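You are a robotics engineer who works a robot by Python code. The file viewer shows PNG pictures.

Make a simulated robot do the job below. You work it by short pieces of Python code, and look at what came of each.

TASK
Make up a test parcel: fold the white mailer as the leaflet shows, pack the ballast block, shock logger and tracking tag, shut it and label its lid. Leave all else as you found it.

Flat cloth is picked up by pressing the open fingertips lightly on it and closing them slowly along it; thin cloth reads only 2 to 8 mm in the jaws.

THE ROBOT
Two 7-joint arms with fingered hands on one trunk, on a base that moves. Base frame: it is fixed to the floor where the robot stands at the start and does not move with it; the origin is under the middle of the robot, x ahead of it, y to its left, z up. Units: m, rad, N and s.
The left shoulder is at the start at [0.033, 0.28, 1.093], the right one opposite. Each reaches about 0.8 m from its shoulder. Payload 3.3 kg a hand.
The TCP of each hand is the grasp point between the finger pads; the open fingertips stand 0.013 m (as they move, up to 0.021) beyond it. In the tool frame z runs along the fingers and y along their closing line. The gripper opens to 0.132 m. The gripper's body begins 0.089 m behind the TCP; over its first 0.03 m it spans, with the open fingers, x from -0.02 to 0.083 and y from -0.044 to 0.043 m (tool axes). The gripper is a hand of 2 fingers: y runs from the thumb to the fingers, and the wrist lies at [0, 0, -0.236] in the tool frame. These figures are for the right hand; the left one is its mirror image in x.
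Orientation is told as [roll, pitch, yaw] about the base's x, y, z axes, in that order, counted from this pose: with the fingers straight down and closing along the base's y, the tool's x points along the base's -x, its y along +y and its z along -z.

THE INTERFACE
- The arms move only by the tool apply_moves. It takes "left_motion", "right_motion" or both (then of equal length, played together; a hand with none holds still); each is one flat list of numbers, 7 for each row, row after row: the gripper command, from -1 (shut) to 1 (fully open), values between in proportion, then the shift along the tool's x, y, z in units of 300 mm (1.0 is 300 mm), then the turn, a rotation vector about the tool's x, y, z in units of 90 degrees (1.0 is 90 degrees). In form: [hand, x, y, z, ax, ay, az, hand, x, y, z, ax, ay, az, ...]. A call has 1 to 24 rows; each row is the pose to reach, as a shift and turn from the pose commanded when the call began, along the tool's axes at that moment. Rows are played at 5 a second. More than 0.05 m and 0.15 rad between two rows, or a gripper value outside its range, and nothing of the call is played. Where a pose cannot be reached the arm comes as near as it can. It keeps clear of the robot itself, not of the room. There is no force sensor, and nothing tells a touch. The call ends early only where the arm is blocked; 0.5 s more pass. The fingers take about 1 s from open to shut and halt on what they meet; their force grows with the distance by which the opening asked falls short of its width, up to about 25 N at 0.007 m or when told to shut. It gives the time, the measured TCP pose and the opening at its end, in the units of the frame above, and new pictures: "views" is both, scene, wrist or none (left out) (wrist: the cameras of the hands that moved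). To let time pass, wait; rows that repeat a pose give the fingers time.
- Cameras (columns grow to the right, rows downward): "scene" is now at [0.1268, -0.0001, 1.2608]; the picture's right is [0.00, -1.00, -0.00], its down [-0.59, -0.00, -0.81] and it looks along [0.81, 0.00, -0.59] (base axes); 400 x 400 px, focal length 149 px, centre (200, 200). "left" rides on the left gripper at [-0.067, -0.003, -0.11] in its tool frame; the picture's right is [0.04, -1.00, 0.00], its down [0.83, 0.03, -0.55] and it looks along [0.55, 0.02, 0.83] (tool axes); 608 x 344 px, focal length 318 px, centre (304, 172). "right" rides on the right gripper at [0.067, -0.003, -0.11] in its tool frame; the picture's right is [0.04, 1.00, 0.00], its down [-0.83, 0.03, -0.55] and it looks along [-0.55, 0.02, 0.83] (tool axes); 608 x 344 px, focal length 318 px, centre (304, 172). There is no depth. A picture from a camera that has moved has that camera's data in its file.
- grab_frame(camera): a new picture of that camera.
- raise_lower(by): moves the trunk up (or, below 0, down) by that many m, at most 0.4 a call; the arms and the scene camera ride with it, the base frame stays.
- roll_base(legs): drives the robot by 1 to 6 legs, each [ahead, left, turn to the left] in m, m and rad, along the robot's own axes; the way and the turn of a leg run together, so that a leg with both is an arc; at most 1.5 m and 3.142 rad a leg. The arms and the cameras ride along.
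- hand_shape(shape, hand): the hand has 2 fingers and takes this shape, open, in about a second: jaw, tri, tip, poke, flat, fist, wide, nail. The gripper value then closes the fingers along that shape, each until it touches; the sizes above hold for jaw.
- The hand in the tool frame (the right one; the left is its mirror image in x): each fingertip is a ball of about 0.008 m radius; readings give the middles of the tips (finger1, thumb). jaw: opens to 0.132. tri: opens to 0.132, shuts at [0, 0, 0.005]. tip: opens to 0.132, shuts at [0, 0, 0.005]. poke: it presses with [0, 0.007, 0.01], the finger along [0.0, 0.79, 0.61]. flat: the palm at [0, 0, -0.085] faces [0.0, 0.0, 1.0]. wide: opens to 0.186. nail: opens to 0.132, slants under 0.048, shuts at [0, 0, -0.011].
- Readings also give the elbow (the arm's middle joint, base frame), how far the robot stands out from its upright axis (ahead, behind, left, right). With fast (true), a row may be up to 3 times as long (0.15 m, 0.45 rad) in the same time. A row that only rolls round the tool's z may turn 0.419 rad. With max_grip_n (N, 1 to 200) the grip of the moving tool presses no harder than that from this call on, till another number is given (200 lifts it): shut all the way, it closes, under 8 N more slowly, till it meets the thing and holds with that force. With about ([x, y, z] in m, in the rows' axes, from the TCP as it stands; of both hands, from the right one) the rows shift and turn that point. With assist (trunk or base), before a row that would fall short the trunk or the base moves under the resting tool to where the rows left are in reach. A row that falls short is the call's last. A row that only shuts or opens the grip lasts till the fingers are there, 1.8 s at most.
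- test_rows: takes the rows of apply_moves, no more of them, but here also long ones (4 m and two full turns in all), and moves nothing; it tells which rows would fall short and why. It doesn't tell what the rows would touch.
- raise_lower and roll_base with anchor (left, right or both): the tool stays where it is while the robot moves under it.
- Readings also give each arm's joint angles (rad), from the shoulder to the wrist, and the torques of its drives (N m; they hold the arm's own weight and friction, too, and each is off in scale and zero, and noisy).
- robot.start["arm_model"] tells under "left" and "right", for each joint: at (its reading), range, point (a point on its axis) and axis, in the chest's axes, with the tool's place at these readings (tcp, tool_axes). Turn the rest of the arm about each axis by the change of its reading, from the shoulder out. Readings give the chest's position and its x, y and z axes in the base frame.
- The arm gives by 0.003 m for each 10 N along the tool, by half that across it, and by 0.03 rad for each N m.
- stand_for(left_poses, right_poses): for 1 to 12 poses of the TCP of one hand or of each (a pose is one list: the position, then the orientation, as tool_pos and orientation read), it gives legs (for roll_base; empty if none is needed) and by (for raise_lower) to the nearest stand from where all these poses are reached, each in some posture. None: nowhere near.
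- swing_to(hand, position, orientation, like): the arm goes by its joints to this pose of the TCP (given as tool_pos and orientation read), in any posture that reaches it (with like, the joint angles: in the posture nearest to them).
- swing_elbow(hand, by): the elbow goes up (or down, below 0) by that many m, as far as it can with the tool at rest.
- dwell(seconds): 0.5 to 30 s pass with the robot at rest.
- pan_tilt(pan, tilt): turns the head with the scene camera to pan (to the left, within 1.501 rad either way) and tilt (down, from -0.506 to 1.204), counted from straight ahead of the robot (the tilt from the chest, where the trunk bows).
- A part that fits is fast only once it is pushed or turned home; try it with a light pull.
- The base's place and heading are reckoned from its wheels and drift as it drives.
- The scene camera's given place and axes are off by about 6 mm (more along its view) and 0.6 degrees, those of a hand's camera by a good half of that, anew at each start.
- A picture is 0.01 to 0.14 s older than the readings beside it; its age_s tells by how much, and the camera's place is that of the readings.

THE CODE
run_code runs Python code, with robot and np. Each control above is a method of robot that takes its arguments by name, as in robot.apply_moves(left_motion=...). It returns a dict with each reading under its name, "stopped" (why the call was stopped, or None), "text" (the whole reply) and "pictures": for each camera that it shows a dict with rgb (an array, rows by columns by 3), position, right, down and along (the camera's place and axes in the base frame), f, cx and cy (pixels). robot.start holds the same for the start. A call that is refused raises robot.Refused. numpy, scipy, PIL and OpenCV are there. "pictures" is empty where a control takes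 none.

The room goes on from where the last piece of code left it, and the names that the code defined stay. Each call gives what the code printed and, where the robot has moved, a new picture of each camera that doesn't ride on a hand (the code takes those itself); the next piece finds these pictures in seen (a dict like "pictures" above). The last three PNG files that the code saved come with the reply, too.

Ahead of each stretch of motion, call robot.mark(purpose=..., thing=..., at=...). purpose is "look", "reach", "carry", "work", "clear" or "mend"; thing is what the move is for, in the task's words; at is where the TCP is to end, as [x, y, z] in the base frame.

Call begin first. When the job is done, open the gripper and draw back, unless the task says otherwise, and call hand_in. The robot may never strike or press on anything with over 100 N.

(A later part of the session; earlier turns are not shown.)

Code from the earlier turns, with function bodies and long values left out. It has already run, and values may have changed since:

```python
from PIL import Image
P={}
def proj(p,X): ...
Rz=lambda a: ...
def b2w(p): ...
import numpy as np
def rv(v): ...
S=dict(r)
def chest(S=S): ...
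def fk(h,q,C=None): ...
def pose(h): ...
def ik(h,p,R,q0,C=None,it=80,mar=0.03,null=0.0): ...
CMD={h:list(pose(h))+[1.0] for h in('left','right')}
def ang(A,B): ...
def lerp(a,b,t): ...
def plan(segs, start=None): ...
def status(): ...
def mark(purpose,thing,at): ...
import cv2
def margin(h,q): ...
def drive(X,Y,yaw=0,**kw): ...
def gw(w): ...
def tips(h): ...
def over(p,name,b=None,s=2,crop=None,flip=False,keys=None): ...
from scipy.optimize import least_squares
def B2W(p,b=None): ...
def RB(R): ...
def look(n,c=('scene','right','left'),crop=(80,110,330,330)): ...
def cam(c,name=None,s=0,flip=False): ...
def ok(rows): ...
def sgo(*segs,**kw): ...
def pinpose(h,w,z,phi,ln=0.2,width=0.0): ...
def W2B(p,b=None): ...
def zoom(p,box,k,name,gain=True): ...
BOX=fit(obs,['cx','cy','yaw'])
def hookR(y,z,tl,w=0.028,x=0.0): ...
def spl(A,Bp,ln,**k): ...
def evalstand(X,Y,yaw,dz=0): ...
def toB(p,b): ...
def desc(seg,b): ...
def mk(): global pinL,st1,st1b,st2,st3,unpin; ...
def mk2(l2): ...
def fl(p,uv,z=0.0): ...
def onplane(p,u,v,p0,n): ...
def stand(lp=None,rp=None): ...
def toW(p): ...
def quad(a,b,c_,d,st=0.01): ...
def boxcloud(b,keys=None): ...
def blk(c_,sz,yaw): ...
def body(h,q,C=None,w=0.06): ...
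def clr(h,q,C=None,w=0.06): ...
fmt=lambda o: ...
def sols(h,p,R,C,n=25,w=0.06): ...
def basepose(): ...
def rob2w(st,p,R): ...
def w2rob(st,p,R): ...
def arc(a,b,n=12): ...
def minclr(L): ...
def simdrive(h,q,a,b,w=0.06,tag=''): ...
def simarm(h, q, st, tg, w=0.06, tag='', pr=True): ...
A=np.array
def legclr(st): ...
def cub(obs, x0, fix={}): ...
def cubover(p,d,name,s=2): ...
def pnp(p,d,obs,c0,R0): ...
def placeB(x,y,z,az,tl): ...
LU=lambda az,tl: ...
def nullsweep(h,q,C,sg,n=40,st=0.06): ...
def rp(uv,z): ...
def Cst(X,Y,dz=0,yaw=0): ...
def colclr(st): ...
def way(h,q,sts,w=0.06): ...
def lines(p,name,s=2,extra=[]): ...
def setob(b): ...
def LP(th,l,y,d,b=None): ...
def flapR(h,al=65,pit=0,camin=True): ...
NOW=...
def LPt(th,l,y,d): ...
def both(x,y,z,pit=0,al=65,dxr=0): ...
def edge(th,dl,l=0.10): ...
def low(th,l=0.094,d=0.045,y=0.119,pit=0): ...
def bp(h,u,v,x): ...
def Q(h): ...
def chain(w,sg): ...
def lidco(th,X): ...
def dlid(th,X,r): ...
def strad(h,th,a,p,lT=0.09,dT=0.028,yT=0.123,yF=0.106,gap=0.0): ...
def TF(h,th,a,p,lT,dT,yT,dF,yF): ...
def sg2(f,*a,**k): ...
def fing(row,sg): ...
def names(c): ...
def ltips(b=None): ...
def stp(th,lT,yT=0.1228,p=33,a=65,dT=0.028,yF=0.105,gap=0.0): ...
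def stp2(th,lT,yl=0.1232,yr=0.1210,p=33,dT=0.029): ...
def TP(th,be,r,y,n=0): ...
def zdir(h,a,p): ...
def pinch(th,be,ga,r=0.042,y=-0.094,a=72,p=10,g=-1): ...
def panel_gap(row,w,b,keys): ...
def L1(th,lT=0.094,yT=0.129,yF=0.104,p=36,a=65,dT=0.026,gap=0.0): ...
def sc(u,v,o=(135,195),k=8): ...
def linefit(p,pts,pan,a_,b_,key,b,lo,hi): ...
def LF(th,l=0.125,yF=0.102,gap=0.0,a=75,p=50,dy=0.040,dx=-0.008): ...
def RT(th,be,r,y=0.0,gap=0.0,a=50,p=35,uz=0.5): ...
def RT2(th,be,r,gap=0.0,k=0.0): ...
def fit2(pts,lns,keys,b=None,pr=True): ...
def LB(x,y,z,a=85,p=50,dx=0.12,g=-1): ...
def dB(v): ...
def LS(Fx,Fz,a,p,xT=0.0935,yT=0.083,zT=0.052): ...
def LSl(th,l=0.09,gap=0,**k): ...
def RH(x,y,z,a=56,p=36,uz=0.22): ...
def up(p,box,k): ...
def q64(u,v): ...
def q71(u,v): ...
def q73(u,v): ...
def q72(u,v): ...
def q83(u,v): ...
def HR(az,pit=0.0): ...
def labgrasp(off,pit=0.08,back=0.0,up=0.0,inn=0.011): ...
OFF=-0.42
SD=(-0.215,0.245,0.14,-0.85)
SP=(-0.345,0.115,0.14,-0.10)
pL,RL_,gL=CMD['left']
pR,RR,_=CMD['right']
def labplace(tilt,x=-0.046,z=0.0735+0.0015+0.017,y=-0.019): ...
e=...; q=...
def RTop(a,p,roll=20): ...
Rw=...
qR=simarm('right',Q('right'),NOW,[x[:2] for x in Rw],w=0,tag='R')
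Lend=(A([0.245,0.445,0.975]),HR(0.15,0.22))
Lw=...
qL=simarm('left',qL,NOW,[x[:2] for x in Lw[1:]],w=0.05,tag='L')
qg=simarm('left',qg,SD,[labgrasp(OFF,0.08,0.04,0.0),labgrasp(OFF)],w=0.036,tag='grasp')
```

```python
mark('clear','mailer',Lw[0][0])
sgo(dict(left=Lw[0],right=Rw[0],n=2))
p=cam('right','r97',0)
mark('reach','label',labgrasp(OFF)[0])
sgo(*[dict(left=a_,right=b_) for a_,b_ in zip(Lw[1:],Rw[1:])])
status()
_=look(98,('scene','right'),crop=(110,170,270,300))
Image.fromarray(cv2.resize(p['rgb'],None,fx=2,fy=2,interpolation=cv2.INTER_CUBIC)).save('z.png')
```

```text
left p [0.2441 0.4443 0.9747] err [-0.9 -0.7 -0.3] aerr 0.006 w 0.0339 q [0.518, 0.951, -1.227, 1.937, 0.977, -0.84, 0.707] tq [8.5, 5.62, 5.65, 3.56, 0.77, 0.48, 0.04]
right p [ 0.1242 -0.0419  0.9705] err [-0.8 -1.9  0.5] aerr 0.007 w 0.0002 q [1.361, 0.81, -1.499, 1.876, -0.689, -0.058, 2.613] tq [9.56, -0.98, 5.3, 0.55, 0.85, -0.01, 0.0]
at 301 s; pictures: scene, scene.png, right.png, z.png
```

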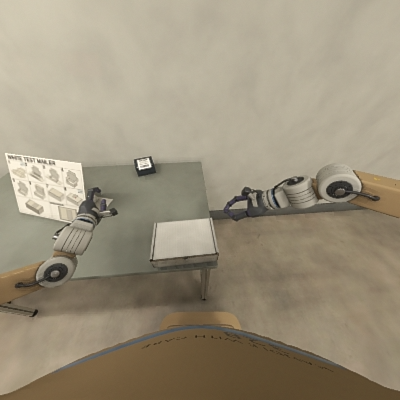

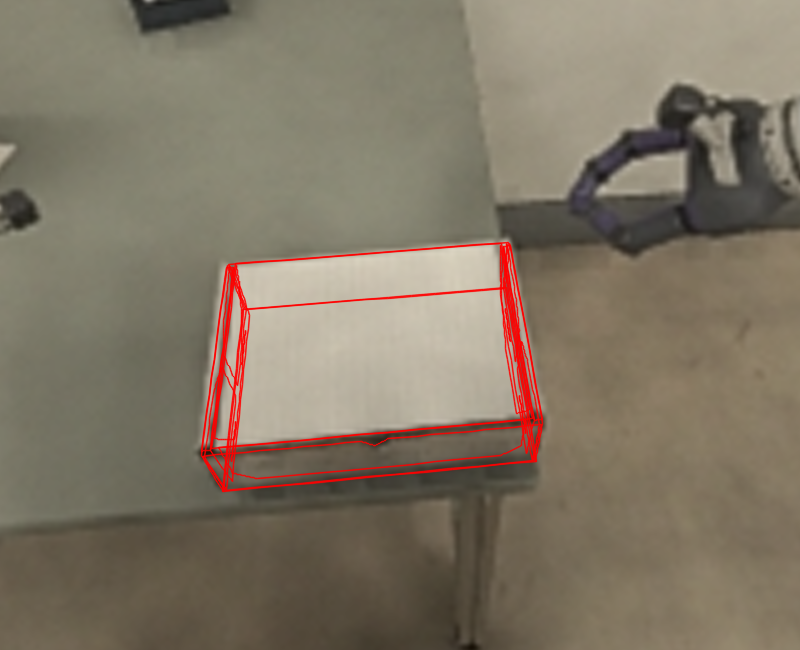

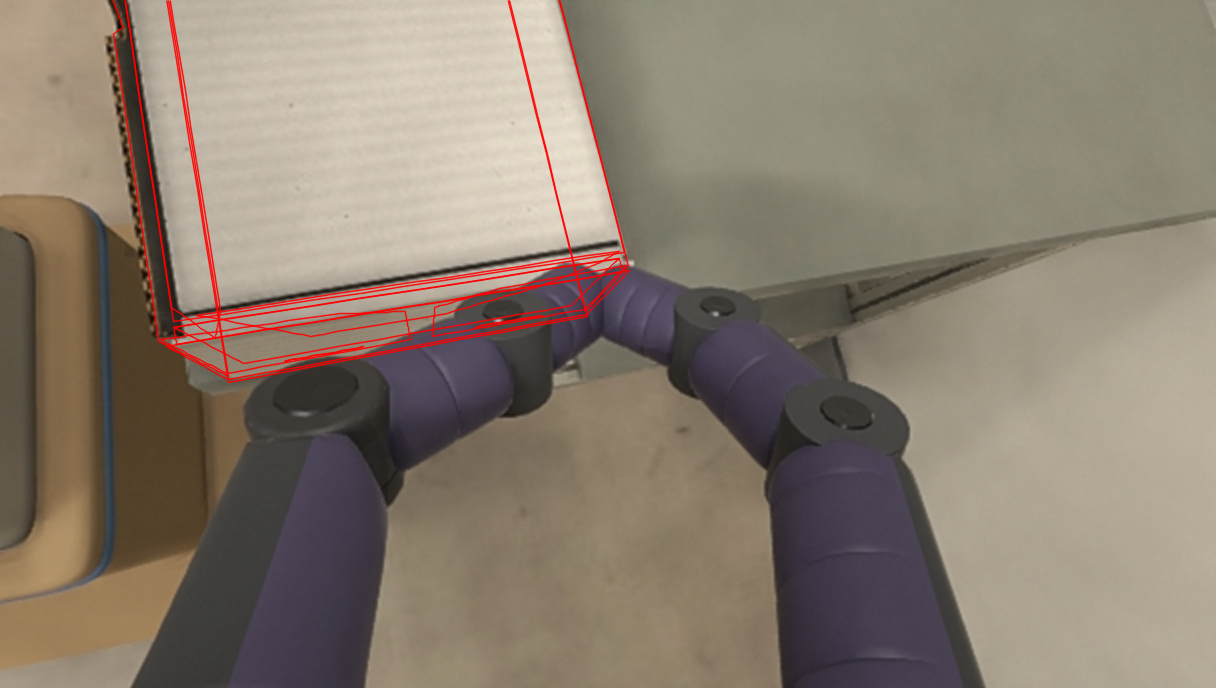

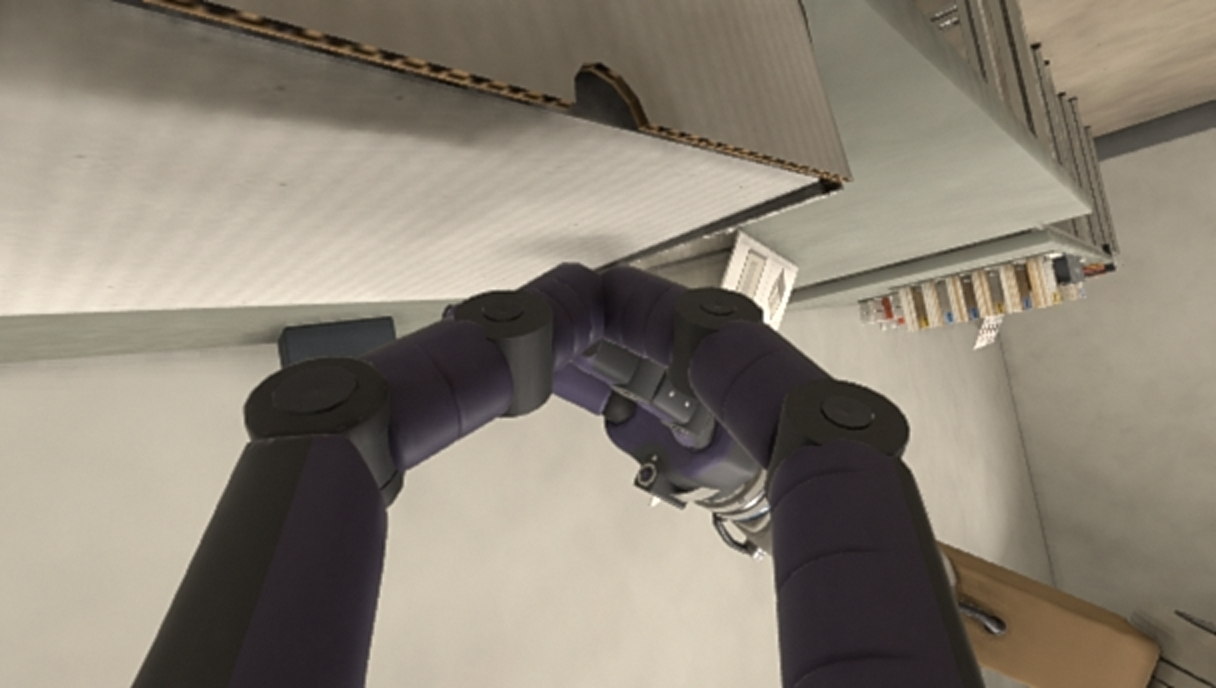

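```python
print(basepose(),fmt(way('left',Q('left'),[NOW,SD],0.036)),fmt(way('right',Q('right'),[NOW,SD],0)))
mark('reach','label',labgrasp(OFF)[0])
r=drive(SD[0],SD[1],SD[3])
bp_=basepose();print(bp_)
status()
_=cam('scene','s99',0);_=cam('left','l99',0)
Image.fromarray(cv2.resize(P['l99']['rgb'],None,fx=2,fy=2,interpolation=cv2.INTER_CUBIC)).save('left.png')
over(P['s99'],'scene.png',s=3)
```

```text
(np.float64(-0.32118225190431265), np.float64(0.10445004098455224), -0.08899999999999997) box 0.100 leaf 0.100 disp 0.258 wall 0.336 table 0.160 leg 0.045 col 0.088 box 0.108 leaf 0.623 disp 0.613 wall 0.631 table 1.000 leg 0.045 col 0.088
base [-0.2145  0.2435  0.    ] -0.8620000000000001 None {}
(np.float64(-0.21446457153285436), np.float64(0.24354366663337654), -0.8620000000000001)
left p [0.4311 0.0968 0.9747] err [0. 0. 0.] aerr 0.000 w 0.0349 q [0.52, 0.949, -1.227, 1.934, 0.976, -0.841, 0.703] tq [7.84, 6.5, 5.63, 3.3, 0.61, 0.54, 0.1]
right p [ 0.0067 -0.167   0.9699] err [0. 0. 0.] aerr 0.000 w 0.0002 q [1.36, 0.808, -1.501, 1.876, -0.688, -0.059, 2.609] tq [9.66, -0.94, 5.45, -0.07, 0.86, 0.06, 0.03]
at 304 s; pictures: scene, left.png, scene.png
```

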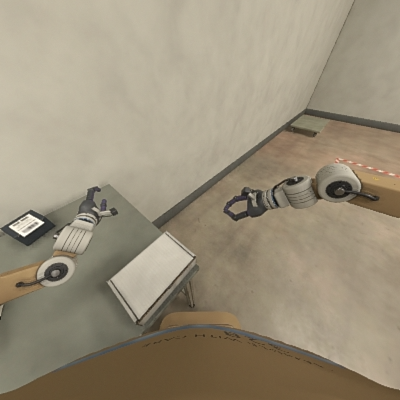

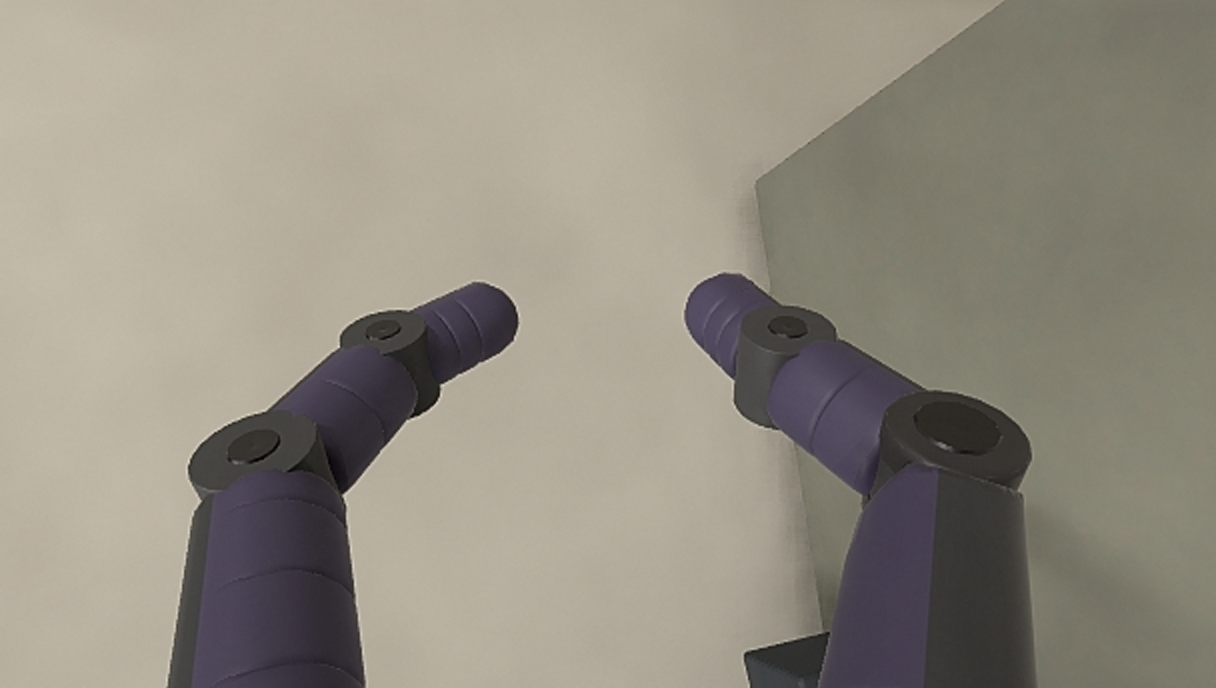

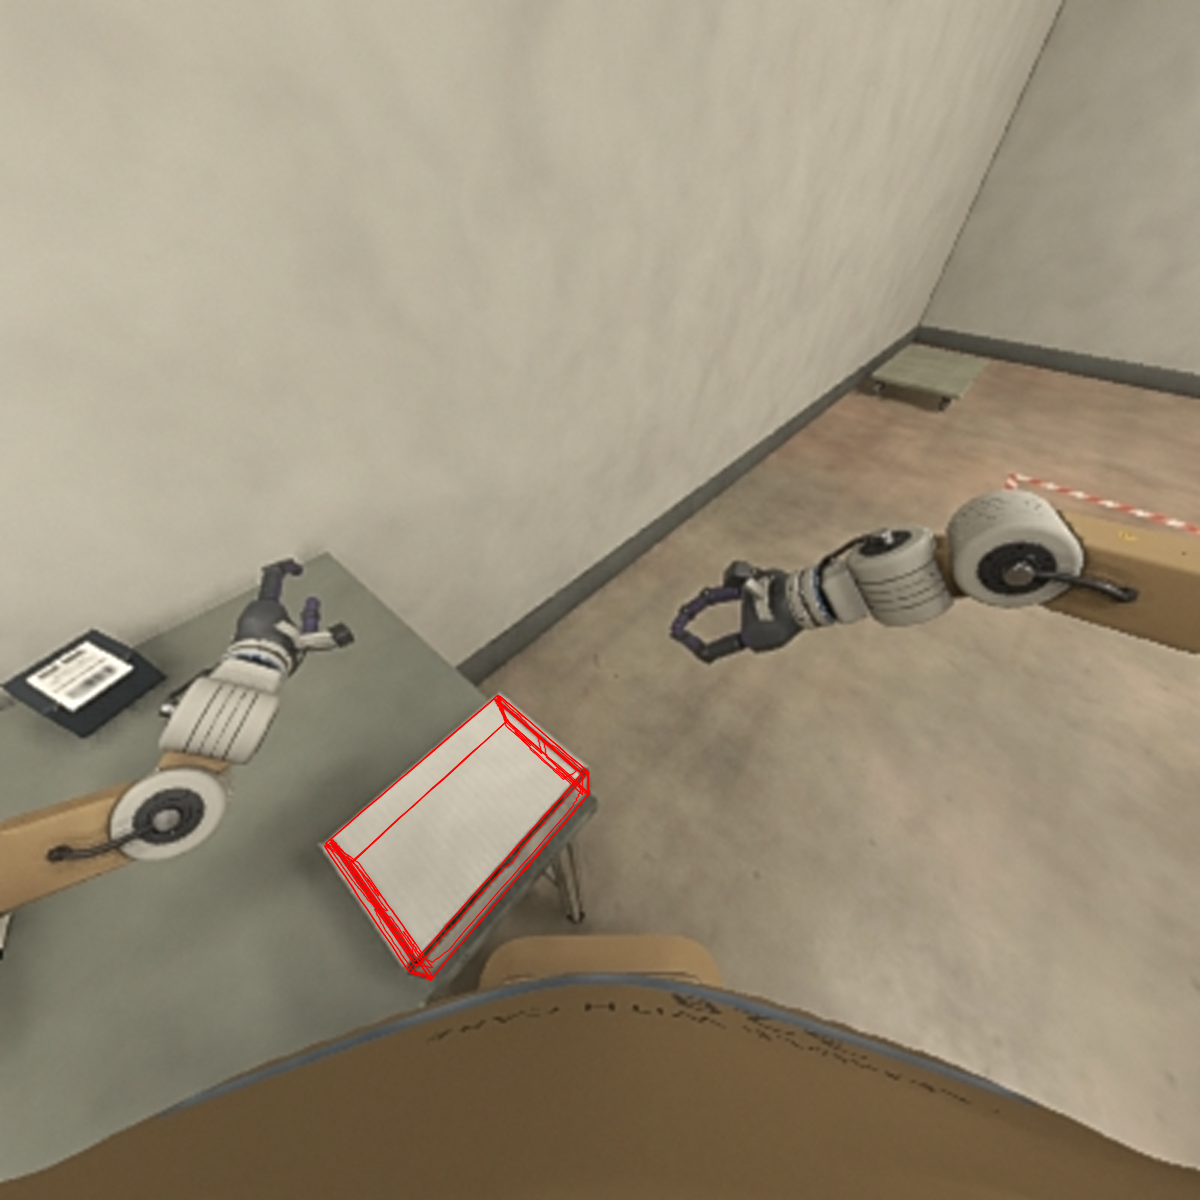

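```python
NOW=(bp_[0],bp_[1],0.14,bp_[2]);OFF=-0.34
pre=labgrasp(OFF,0.17,0.055,0.062)
qg=simarm('left',Q('left'),NOW,[pre],w=0.03,tag='pre')
qg=simarm('left',qg,NOW,[labgrasp(OFF,0.08,0.03,0.0),labgrasp(OFF)],w=0.03,tag='grasp')
mid=(A([0.52,0.24,0.95]),lerp([CMD['left'][0],CMD['left'][1],0],[*pre,0],0.55)[1])
qg=simarm('left',Q('left'),NOW,[mid,pre],w=0.03,tag='via')
sgo(dict(left=(*mid,gw(0.032))),dict(left=(*pre,gw(0.03))))
status();print(b2w(S['left_elbow']),fmt(clr('left',Q('left'),chest(),0.03)))
LC_=A([[0.6047,0.3997,0.8545],[0.6259,0.3266,0.8545],[0.7366,0.3592,0.8545],[0.7145,0.431,0.8545]])
def labover(p,name,Lc,s=2,crop=None):
    im=cv2.resize(p['rgb'],None,fx=s,fy=s,interpolation=cv2.INTER_CUBIC)
    cv2.polylines(im,[np.int32(proj(p,Lc)*s)],True,(255,0,0),1,cv2.LINE_AA)
    if crop: im=im[crop[1]*s:crop[3]*s,crop[0]*s:crop[2]*s]
    Image.fromarray(im).save(name)
_=cam('left','l100',0);labover(P['l100'],'left.png',LC_)
```

```text
pre rows 8 err 0.000 mar 0.30 box 0.099 leaf 0.065 disp 0.054 wall 0.197 table 0.106 q [ 0.25  1.18 -1.16  1.52  1.06 -0.87  1.25] elb [0.24 0.55 1.11]
grasp rows 3 err 0.000 mar 0.42 box 0.160 leaf 0.063 disp -0.004 wall 0.144 table 0.033 q [ 0.38  0.83 -1.16  0.77  0.88 -0.52  1.52] elb [0.22 0.47 1.04]
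via rows 9 err 0.000 mar 0.37 box 0.101 leaf 0.065 disp 0.054 wall 0.197 table 0.106 q [ 0.25  1.19 -1.17  1.52  1.06 -0.87  1.25] elb [0.24 0.55 1.11]
left p [0.5669 0.3692 0.9167] err [ 0.3  0.6 -0.6] aerr 0.006 w 0.0305 q [0.237, 1.173, -1.168, 1.518, 1.093, -0.866, 1.229] tq [5.81, 10.43, 4.97, 1.37, 1.09, 0.16, 0.02]
right p [ 0.0079 -0.1675  0.9707] err [ 1.2 -0.4  0.8] aerr 0.000 w 0.0002 q [1.358, 0.806, -1.501, 1.873, -0.688, -0.058, 2.606] tq [9.35, -0.61, 5.38, -0.05, 0.88, 0.05, 0.05]
[0.2363 0.5464 1.1095] box 0.178 leaf 0.064 disp 0.054 wall 0.198 table 0.106
at 306 s; pictures: scene, left.png
```

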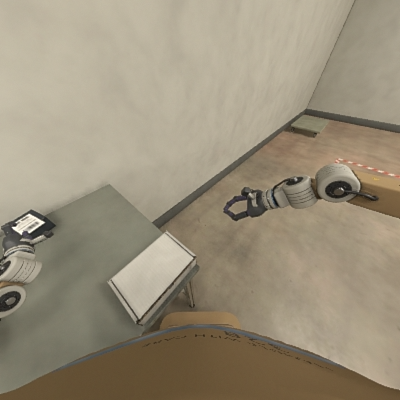

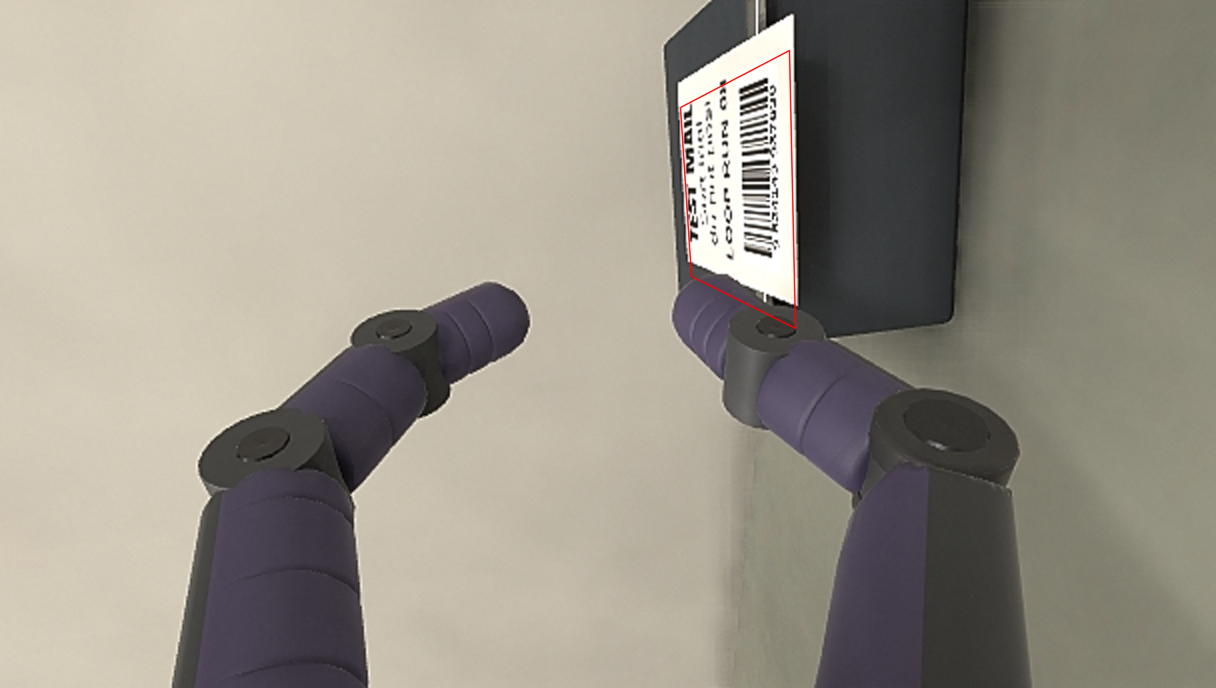

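```python
p=P['l100']
Image.fromarray(up(p,(320,0,420,170),6)).save('z.png')
def labc(x,y,az,z,L=0.114,Wd=0.076):
    d=A([np.cos(az),np.sin(az),0]);n=A([-d[1],d[0],0]);F=A([x,y,z])
    return A([F+n*Wd/2,F-n*Wd/2,F-n*Wd/2+L*d,F+n*Wd/2+L*d])
def labfit(obs,lns,v0,free):
    v0=A(v0,float)
    def f(w):
        v=v0.copy();v[free]=w;c=labc(*v);o=[]
        for p,i,uv in obs: o+=list(proj(p,c[i])-A(uv)/2)
        for p,i,j,qs in lns:
            u=proj(p,c[[i,j]]);d=(u[1]-u[0])/np.linalg.norm(u[1]-u[0]);o+=[d[0]*(q[1]/2-u[0][1])-d[1]*(q[0]/2-u[0][0]) for q in qs]
        return A(o)
    o=least_squares(f,v0[free],x_scale=0.01);v=v0.copy();v[free]=o.x;print(np.round(v,4),np.round(o.fun,1));return v
ob=[(p,1,(794,13)),(p,2,(677,82)),(p,0,(798,305))];ln=[(p,2,3,[(690,262)]),(p,0,3,[(745,283)])]
v=labfit(ob,ln,[0.616,0.355,0.281,0.8545],[0,1,2,3])
v2=labfit(ob,ln,[0.616,0.355,0.281,0.8545],[0,1,2])
v3=labfit(ob,ln,[0.616,0.355,0.281,0.8545,0.114,0.076],[0,1,2,4,5])
labover(p,'left.png',labc(*v))
```

```text
[0.6124 0.3541 0.2725 0.8559] [-0.7 -0.4  1.5 -0.1 -0.4  0.4  0.2  0.1]
[0.615  0.3549 0.2716 0.8545] [-0.2  0.9  2.3  0.2 -0.1 -0.7  1.  -0.8]
[0.6149 0.3549 0.2684 0.8545 0.1196 0.077 ] [-0.1 -0.1  0.7  0.2 -0.1  0.2 -0.6 -0.3]
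at 306 s; pictures: z.png, left.png
```

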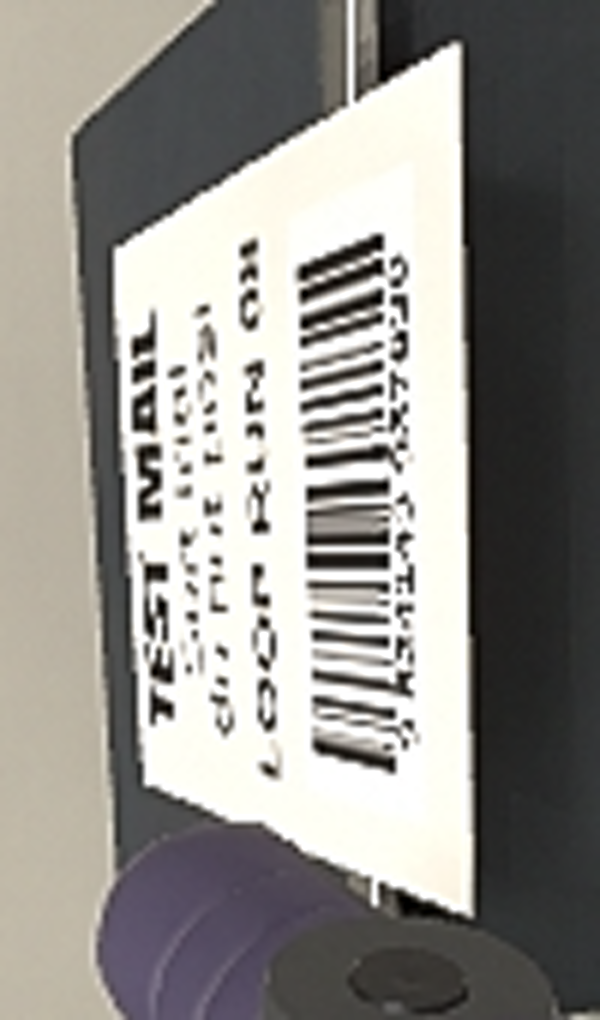

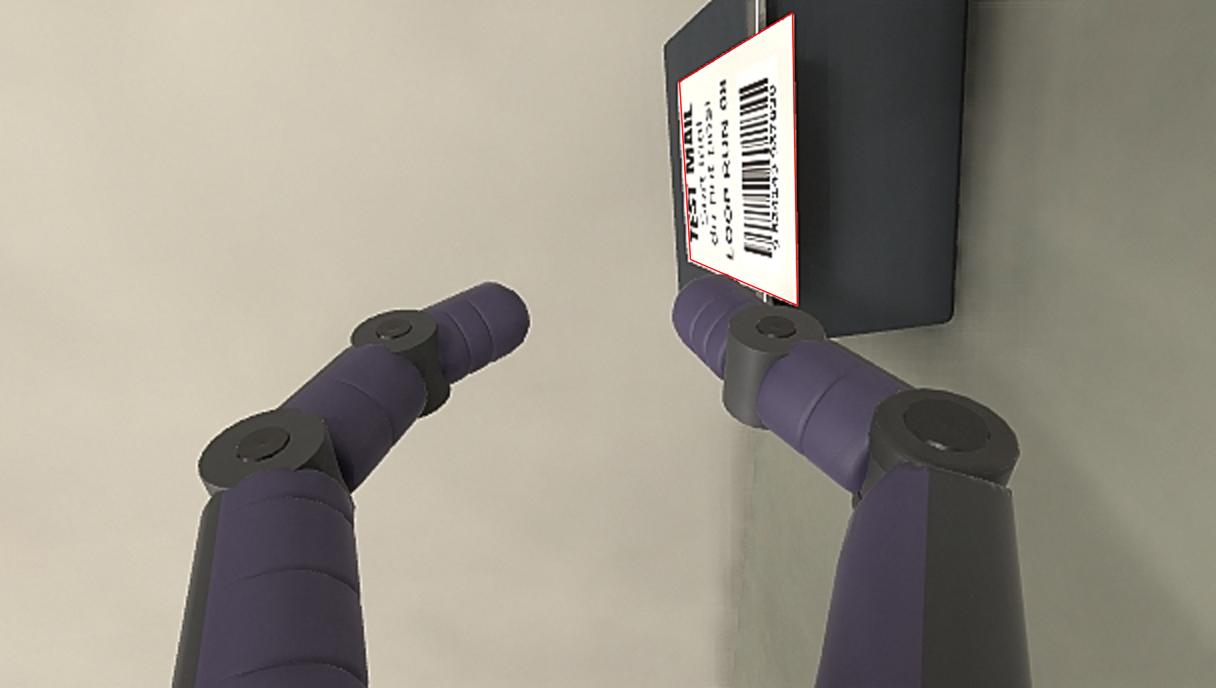

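```python
LAB=dict(F=A([0.6140,0.3546,0.8552]),az=0.272)
g1=labgrasp(OFF,0.08,0.036,0.012);g2=labgrasp(OFF,0.05,0.022,0.0)
sgo(dict(left=(*g1,gw(0.026))),dict(left=(*g2,gw(0.024))))
status();print(tips('left'),fmt(clr('left',Q('left'),chest(),0.024)))
_=cam('left','l101',0);labover(P['l101'],'left.png',labc(*LAB['F'][:2],LAB['az'],LAB['F'][2],0.116))
```

```text
left p [0.5982 0.3579 0.8555] err [ 0.6 -1.5  0.1] aerr 0.004 w 0.0217 q [0.314, 0.817, -1.159, 0.85, 1.018, -0.559, 1.426] tq [6.78, 9.46, 3.75, 0.49, 1.26, 0.09, 0.09]
right p [ 0.0077 -0.1674  0.9709] err [ 1.  -0.3  1. ] aerr 0.001 w 0.0002 q [1.36, 0.808, -1.501, 1.874, -0.688, -0.059, 2.608] tq [8.92, -0.39, 5.23, 0.01, 0.9, 0.07, 0.03]
[[0.6039 0.3576 0.8746]
 [0.6026 0.3583 0.8356]] box 0.156 leaf 0.079 disp 0.008 wall 0.170 table 0.031
at 308 s; pictures: scene, left.png
```

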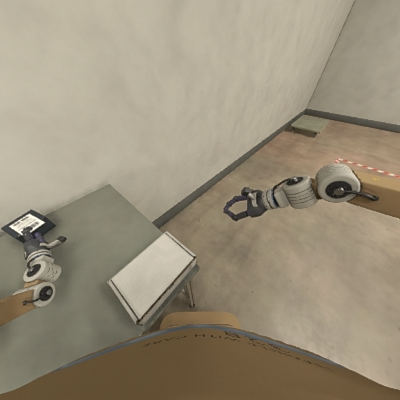

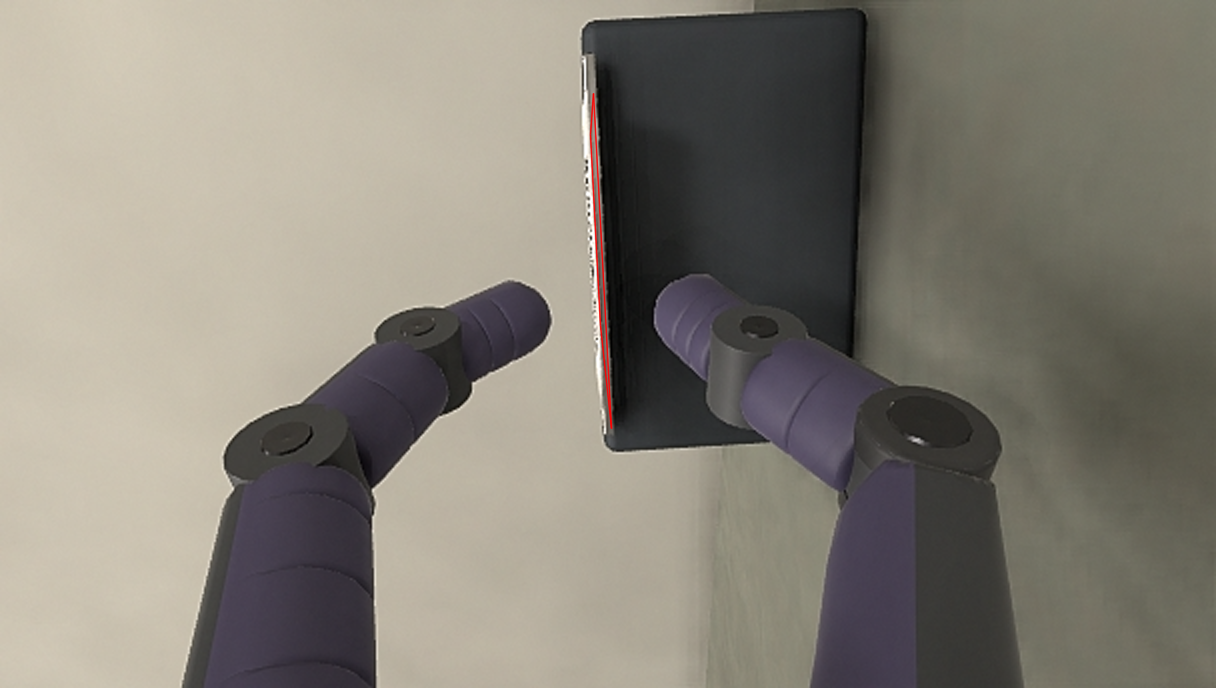

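```python
LAB=dict(F=A([0.6128,0.3543,0.8558]),az=0.272)
g3=labgrasp(OFF,0.04,0.0,0.0,inn=0.0115)
mark('reach','label',g3[0])
sgo(dict(left=(*g3,gw(0.018)),n=2),dict(left=(*g3,-1)),max_grip_n=25)
status();print(tips('left'))
LAB0=labc(*LAB['F'][:2],LAB['az'],LAB['F'][2],0.116)
pg,Rg=pose('left');LABT=(LAB0-pg)@Rg;print(np.round(LABT,4))
_=cam('left','l102',0);labover(P['l102'],'left.png',LAB0)
_=cam('scene','s102',0);labover(P['s102'],'scene.png',LAB0,s=8,crop=(0,190,90,280))
```

```text
left p [0.6196 0.3573 0.8542] err [ 0.7 -0.4 -1.8] aerr 0.002 w 0.0002 q [0.375, 0.761, -1.14, 0.674, 0.939, -0.469, 1.499] tq [6.65, 8.36, 3.21, 0.33, 1.06, -0.05, 0.1]
right p [ 0.0079 -0.1678  0.9706] err [ 1.2 -0.7  0.7] aerr 0.000 w 0.0002 q [1.358, 0.808, -1.501, 1.873, -0.688, -0.059, 2.606] tq [9.37, -0.69, 5.3, 0.33, 0.87, 0.05, 0.07]
[[0.6254 0.3564 0.8586]
 [0.6229 0.3573 0.8478]]
[[ 0.0324  0.0008 -0.0192]
 [-0.0393  0.0019  0.006 ]
 [-0.0007  0.0061  0.1153]
 [ 0.071   0.005   0.0901]]
at 309 s; pictures: scene, left.png, scene.png
```

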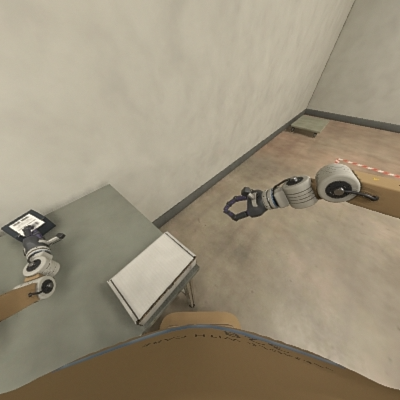

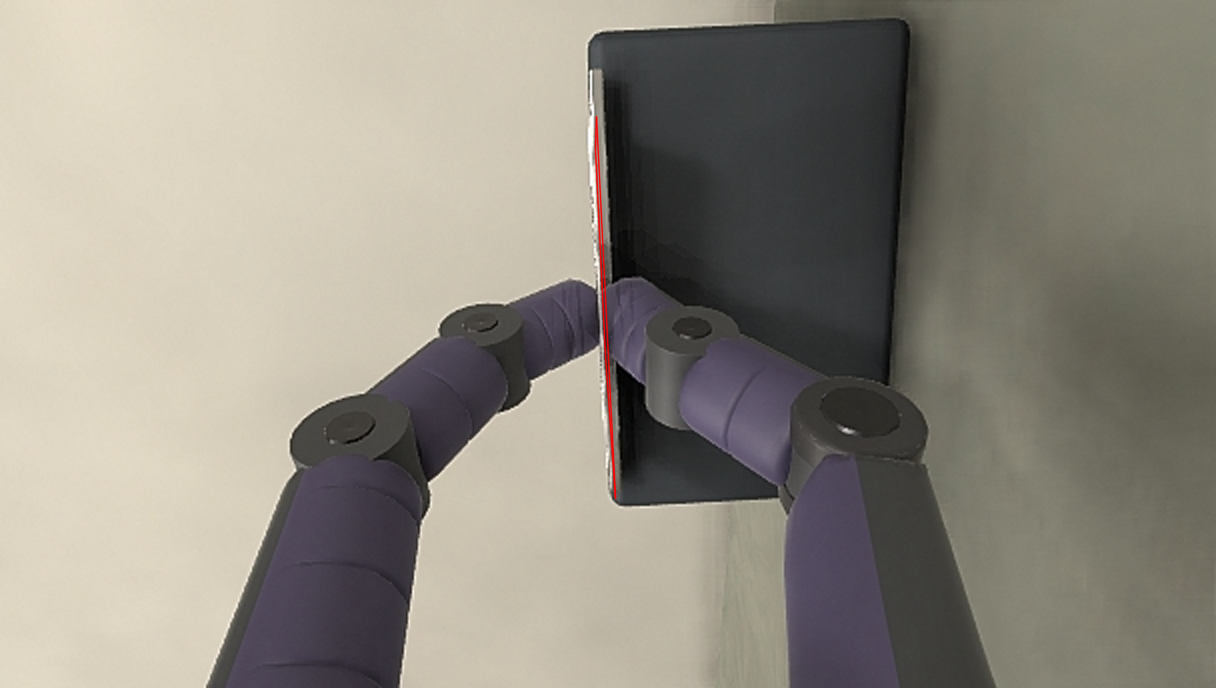

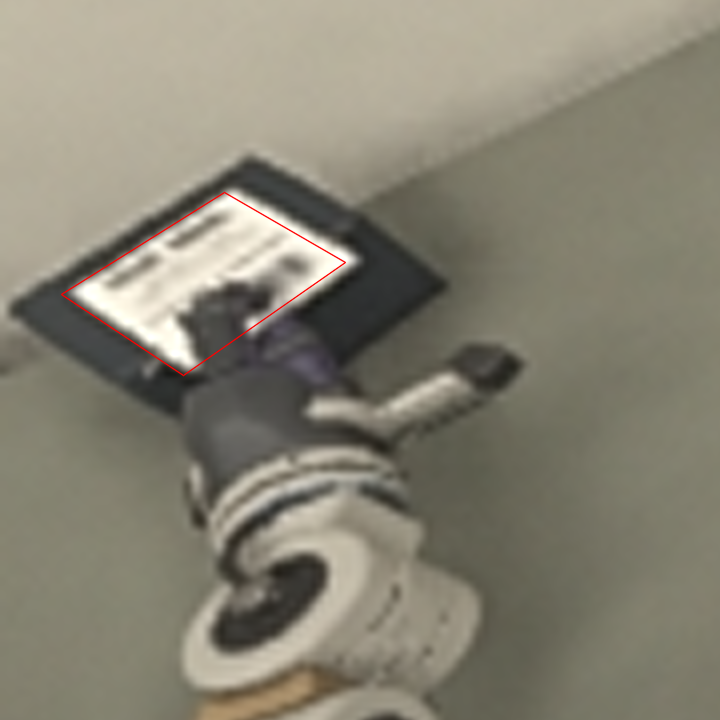

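```python
dL=A([np.cos(LAB['az']),np.sin(LAB['az']),0])
p0_,Rg0,_=CMD['left']
mark('carry','label',B2W([-0.046,-0.019,0.092]))
sgo(dict(left=(p0_-0.010*dL+A([0,0,0.012]),Rg0,-1),n=3))
status();print(tips('left'))
def labnow():
    pg,Rg=pose('left');return LABT@Rg.T+pg
_=cam('left','l103',0);labover(P['l103'],'left.png',labnow())
_=cam('scene','s103',0);labover(P['s103'],'scene.png',labnow(),s=8,crop=(0,190,90,280))
```

```text
left p [0.6101 0.3559 0.8673] err [ 0.8  0.9 -0.7] aerr 0.002 w 0.0002 q [0.339, 0.833, -1.138, 0.862, 0.991, -0.552, 1.41] tq [7.21, 10.15, 3.98, 0.97, 1.23, 0.01, 0.03]
right p [ 0.0078 -0.1676  0.9707] err [ 1.1 -0.5  0.8] aerr 0.001 w 0.0002 q [1.358, 0.808, -1.501, 1.873, -0.688, -0.059, 2.606] tq [9.32, -0.29, 5.56, 0.22, 0.87, 0.05, 0.06]
[[0.6142 0.3558 0.8722]
 [0.6139 0.3544 0.8623]]
at 311 s; pictures: scene, left.png, scene.png
```

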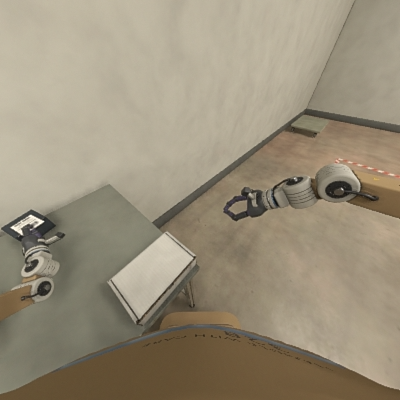

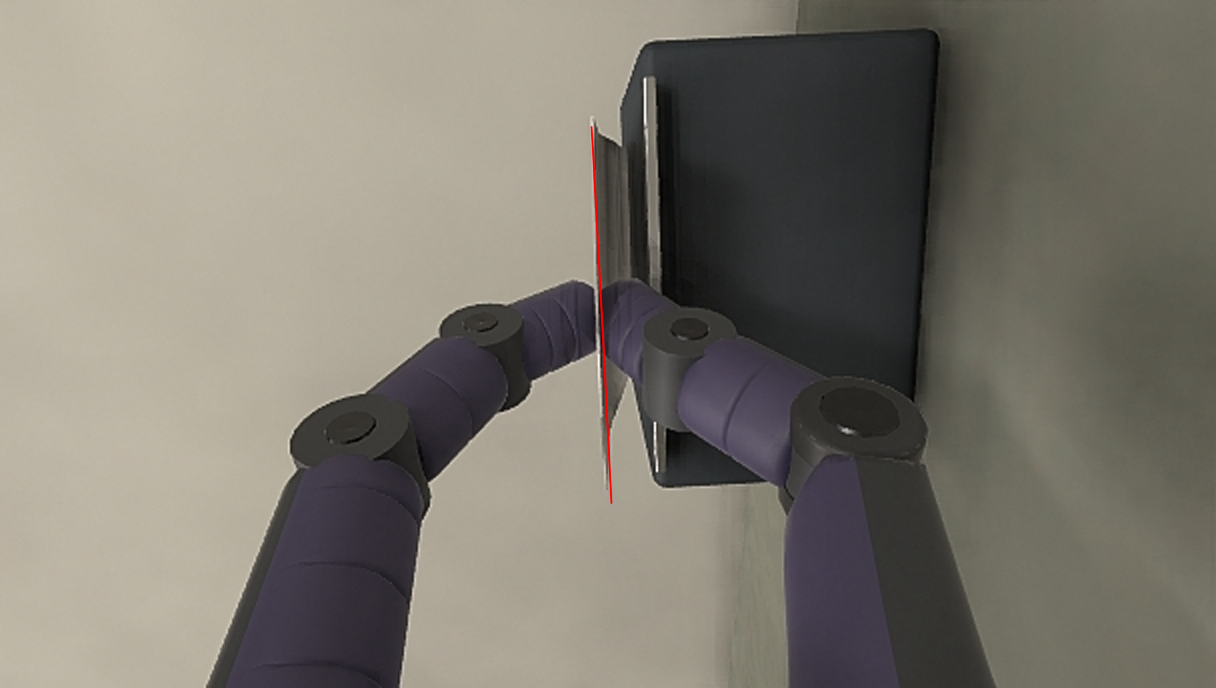

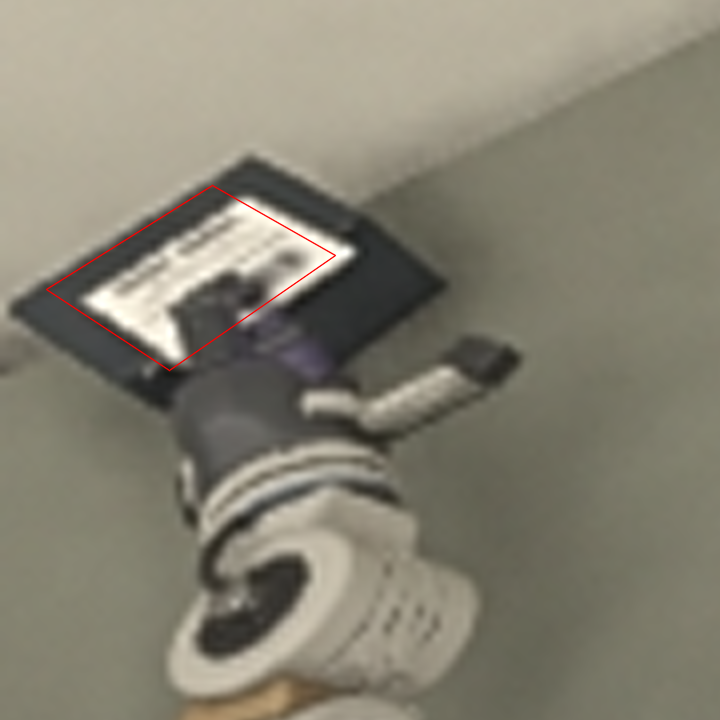

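```python
SP=(-0.340,0.115,0.14,-0.10)
Rcar=lambda daz,tilt: Rz(daz)@rv(np.radians(tilt)*A([-dL[1],dL[0],0]))@Rg0
for pc,daz in((A([0.40,0.20,0.975]),-0.55),(A([0.38,0.17,0.975]),-0.6),(A([0.37,0.2,0.975]),-0.7)):
    tg=[(p0_-0.035*dL+A([0,0,0.065]),Rg0),(pc,Rcar(daz,6))]
    q=simarm('left',Q('left'),NOW,tg,w=0,tag='out');M=[];E=[]
    for st in arc(NOW,SP,8):
        q,e=ik('left',*tg[-1],q,Cst(*st));M.append(round(margin('left',q),2));E.append(round(e,4))
    print(M,max(E),np.round(q,2))
    q=simarm('left',q,SP,[(A([0.051,0.104,0.94]),Rcar(-0.272,15))],w=0,tag='in')
print(fmt(way('right',Q('right'),[NOW,SP],0)))
```

```text
out rows 9 err 0.000 mar 0.11 box 0.125 leaf 0.073 disp 0.030 wall 0.171 table 0.059 q [ 0.25  1.15 -1.31  2.13  1.34 -0.58  0.63] elb [0.23 0.54 1.1 ]
[np.float64(0.13), np.float64(0.43), np.float64(0.66), np.float64(0.82), np.float64(1.01), np.float64(1.09), np.float64(0.91), np.float64(0.58)] 0.0002 [ 1.07  0.27 -1.3   0.61  0.11  0.24  1.19]
in rows 10 err 0.000 mar 0.03 box 0.053 leaf 0.245 disp 0.302 wall 0.402 table 0.143 q [ 0.29  0.13 -1.53  1.99  1.43 -0.63 -0.17] elb [-0.21  0.39  0.95]
out rows 9 err 0.000 mar 0.10 box 0.113 leaf 0.073 disp 0.030 wall 0.171 table 0.059 q [ 0.29  1.08 -1.33  2.15  1.33 -0.59  0.55] elb [0.23 0.53 1.08]
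[np.float64(0.14), np.float64(0.43), np.float64(0.64), np.float64(0.79), np.float64(0.97), np.float64(1.07), np.float64(0.9), np.float64(0.7)] 0.0001 [ 1.05  0.3  -1.33  0.75  0.12  0.17  1.19]
in rows 9 err 0.000 mar 0.03 box 0.053 leaf 0.270 disp 0.332 wall 0.423 table 0.144 q [ 0.29  0.13 -1.53  1.99  1.43 -0.63 -0.17] elb [-0.21  0.39  0.95]
out rows 9 err 0.000 mar 0.13 box 0.129 leaf 0.073 disp 0.030 wall 0.171 table 0.059 q [ 0.2   1.25 -1.36  2.19  1.27 -0.43  0.71] elb [0.23 0.56 1.12]
[np.float64(0.2), np.float64(0.45), np.float64(0.6), np.float64(0.76), np.float64(0.94), np.float64(1.15), np.float64(1.01), np.float64(0.72)] 0.0002 [ 1.06  0.39 -1.32  0.75  0.05  0.35  1.17]
in rows 9 err 0.000 mar 0.03 box 0.053 leaf 0.235 disp 0.329 wall 0.433 table 0.144 q [ 0.3   0.13 -1.53  1.99  1.44 -0.63 -0.17] elb [-0.21  0.39  0.95]
box 0.105 leaf 0.625 disp 0.626 wall 0.652 table 1.000 leg 0.043 col 0.087
at 311 s; pictures: none, as the robot has not moved
```

```python
sgo(dict(left=(p0_-0.022*dL+A([0,0,0.045]),Rg0,-1),n=2),dict(left=(p0_-0.06*dL+A([0,-0.012,0.085]),Rcar(-0.08,0),-1)),dict(left=(A([0.39,0.19,0.985]),Rcar(-0.68,4),-1)))
status();print(tips('left'),fmt(clr('left',Q('left'),chest(),0.0)))
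_=cam('left','l104',0);labover(P['l104'],'left.png',labnow())
_=cam('scene','s104',0);labover(P['s104'],'scene.png',labnow(),s=6,crop=(0,170,160,290))
```

```text
left p [0.3918 0.1893 0.985 ] err [ 1.8 -0.7  0. ] aerr 0.006 w 0.0002 q [0.155, 1.22, -1.222, 2.149, 1.21, -0.449, 0.707] tq [4.21, 9.02, 4.19, 3.54, 0.74, 0.62, 0.09]
right p [ 0.0078 -0.1676  0.9707] err [ 1.  -0.6  0.8] aerr 0.000 w 0.0002 q [1.361, 0.806, -1.501, 1.873, -0.691, -0.058, 2.609] tq [9.38, -0.35, 5.32, 0.27, 0.87, 0.02, 0.04]
[[0.3952 0.1864 0.9897]
 [0.3935 0.1858 0.9798]] box 0.134 leaf 0.117 disp 0.288 wall 0.379 table 0.158
at 313 s; pictures: scene, left.png, scene.png
```

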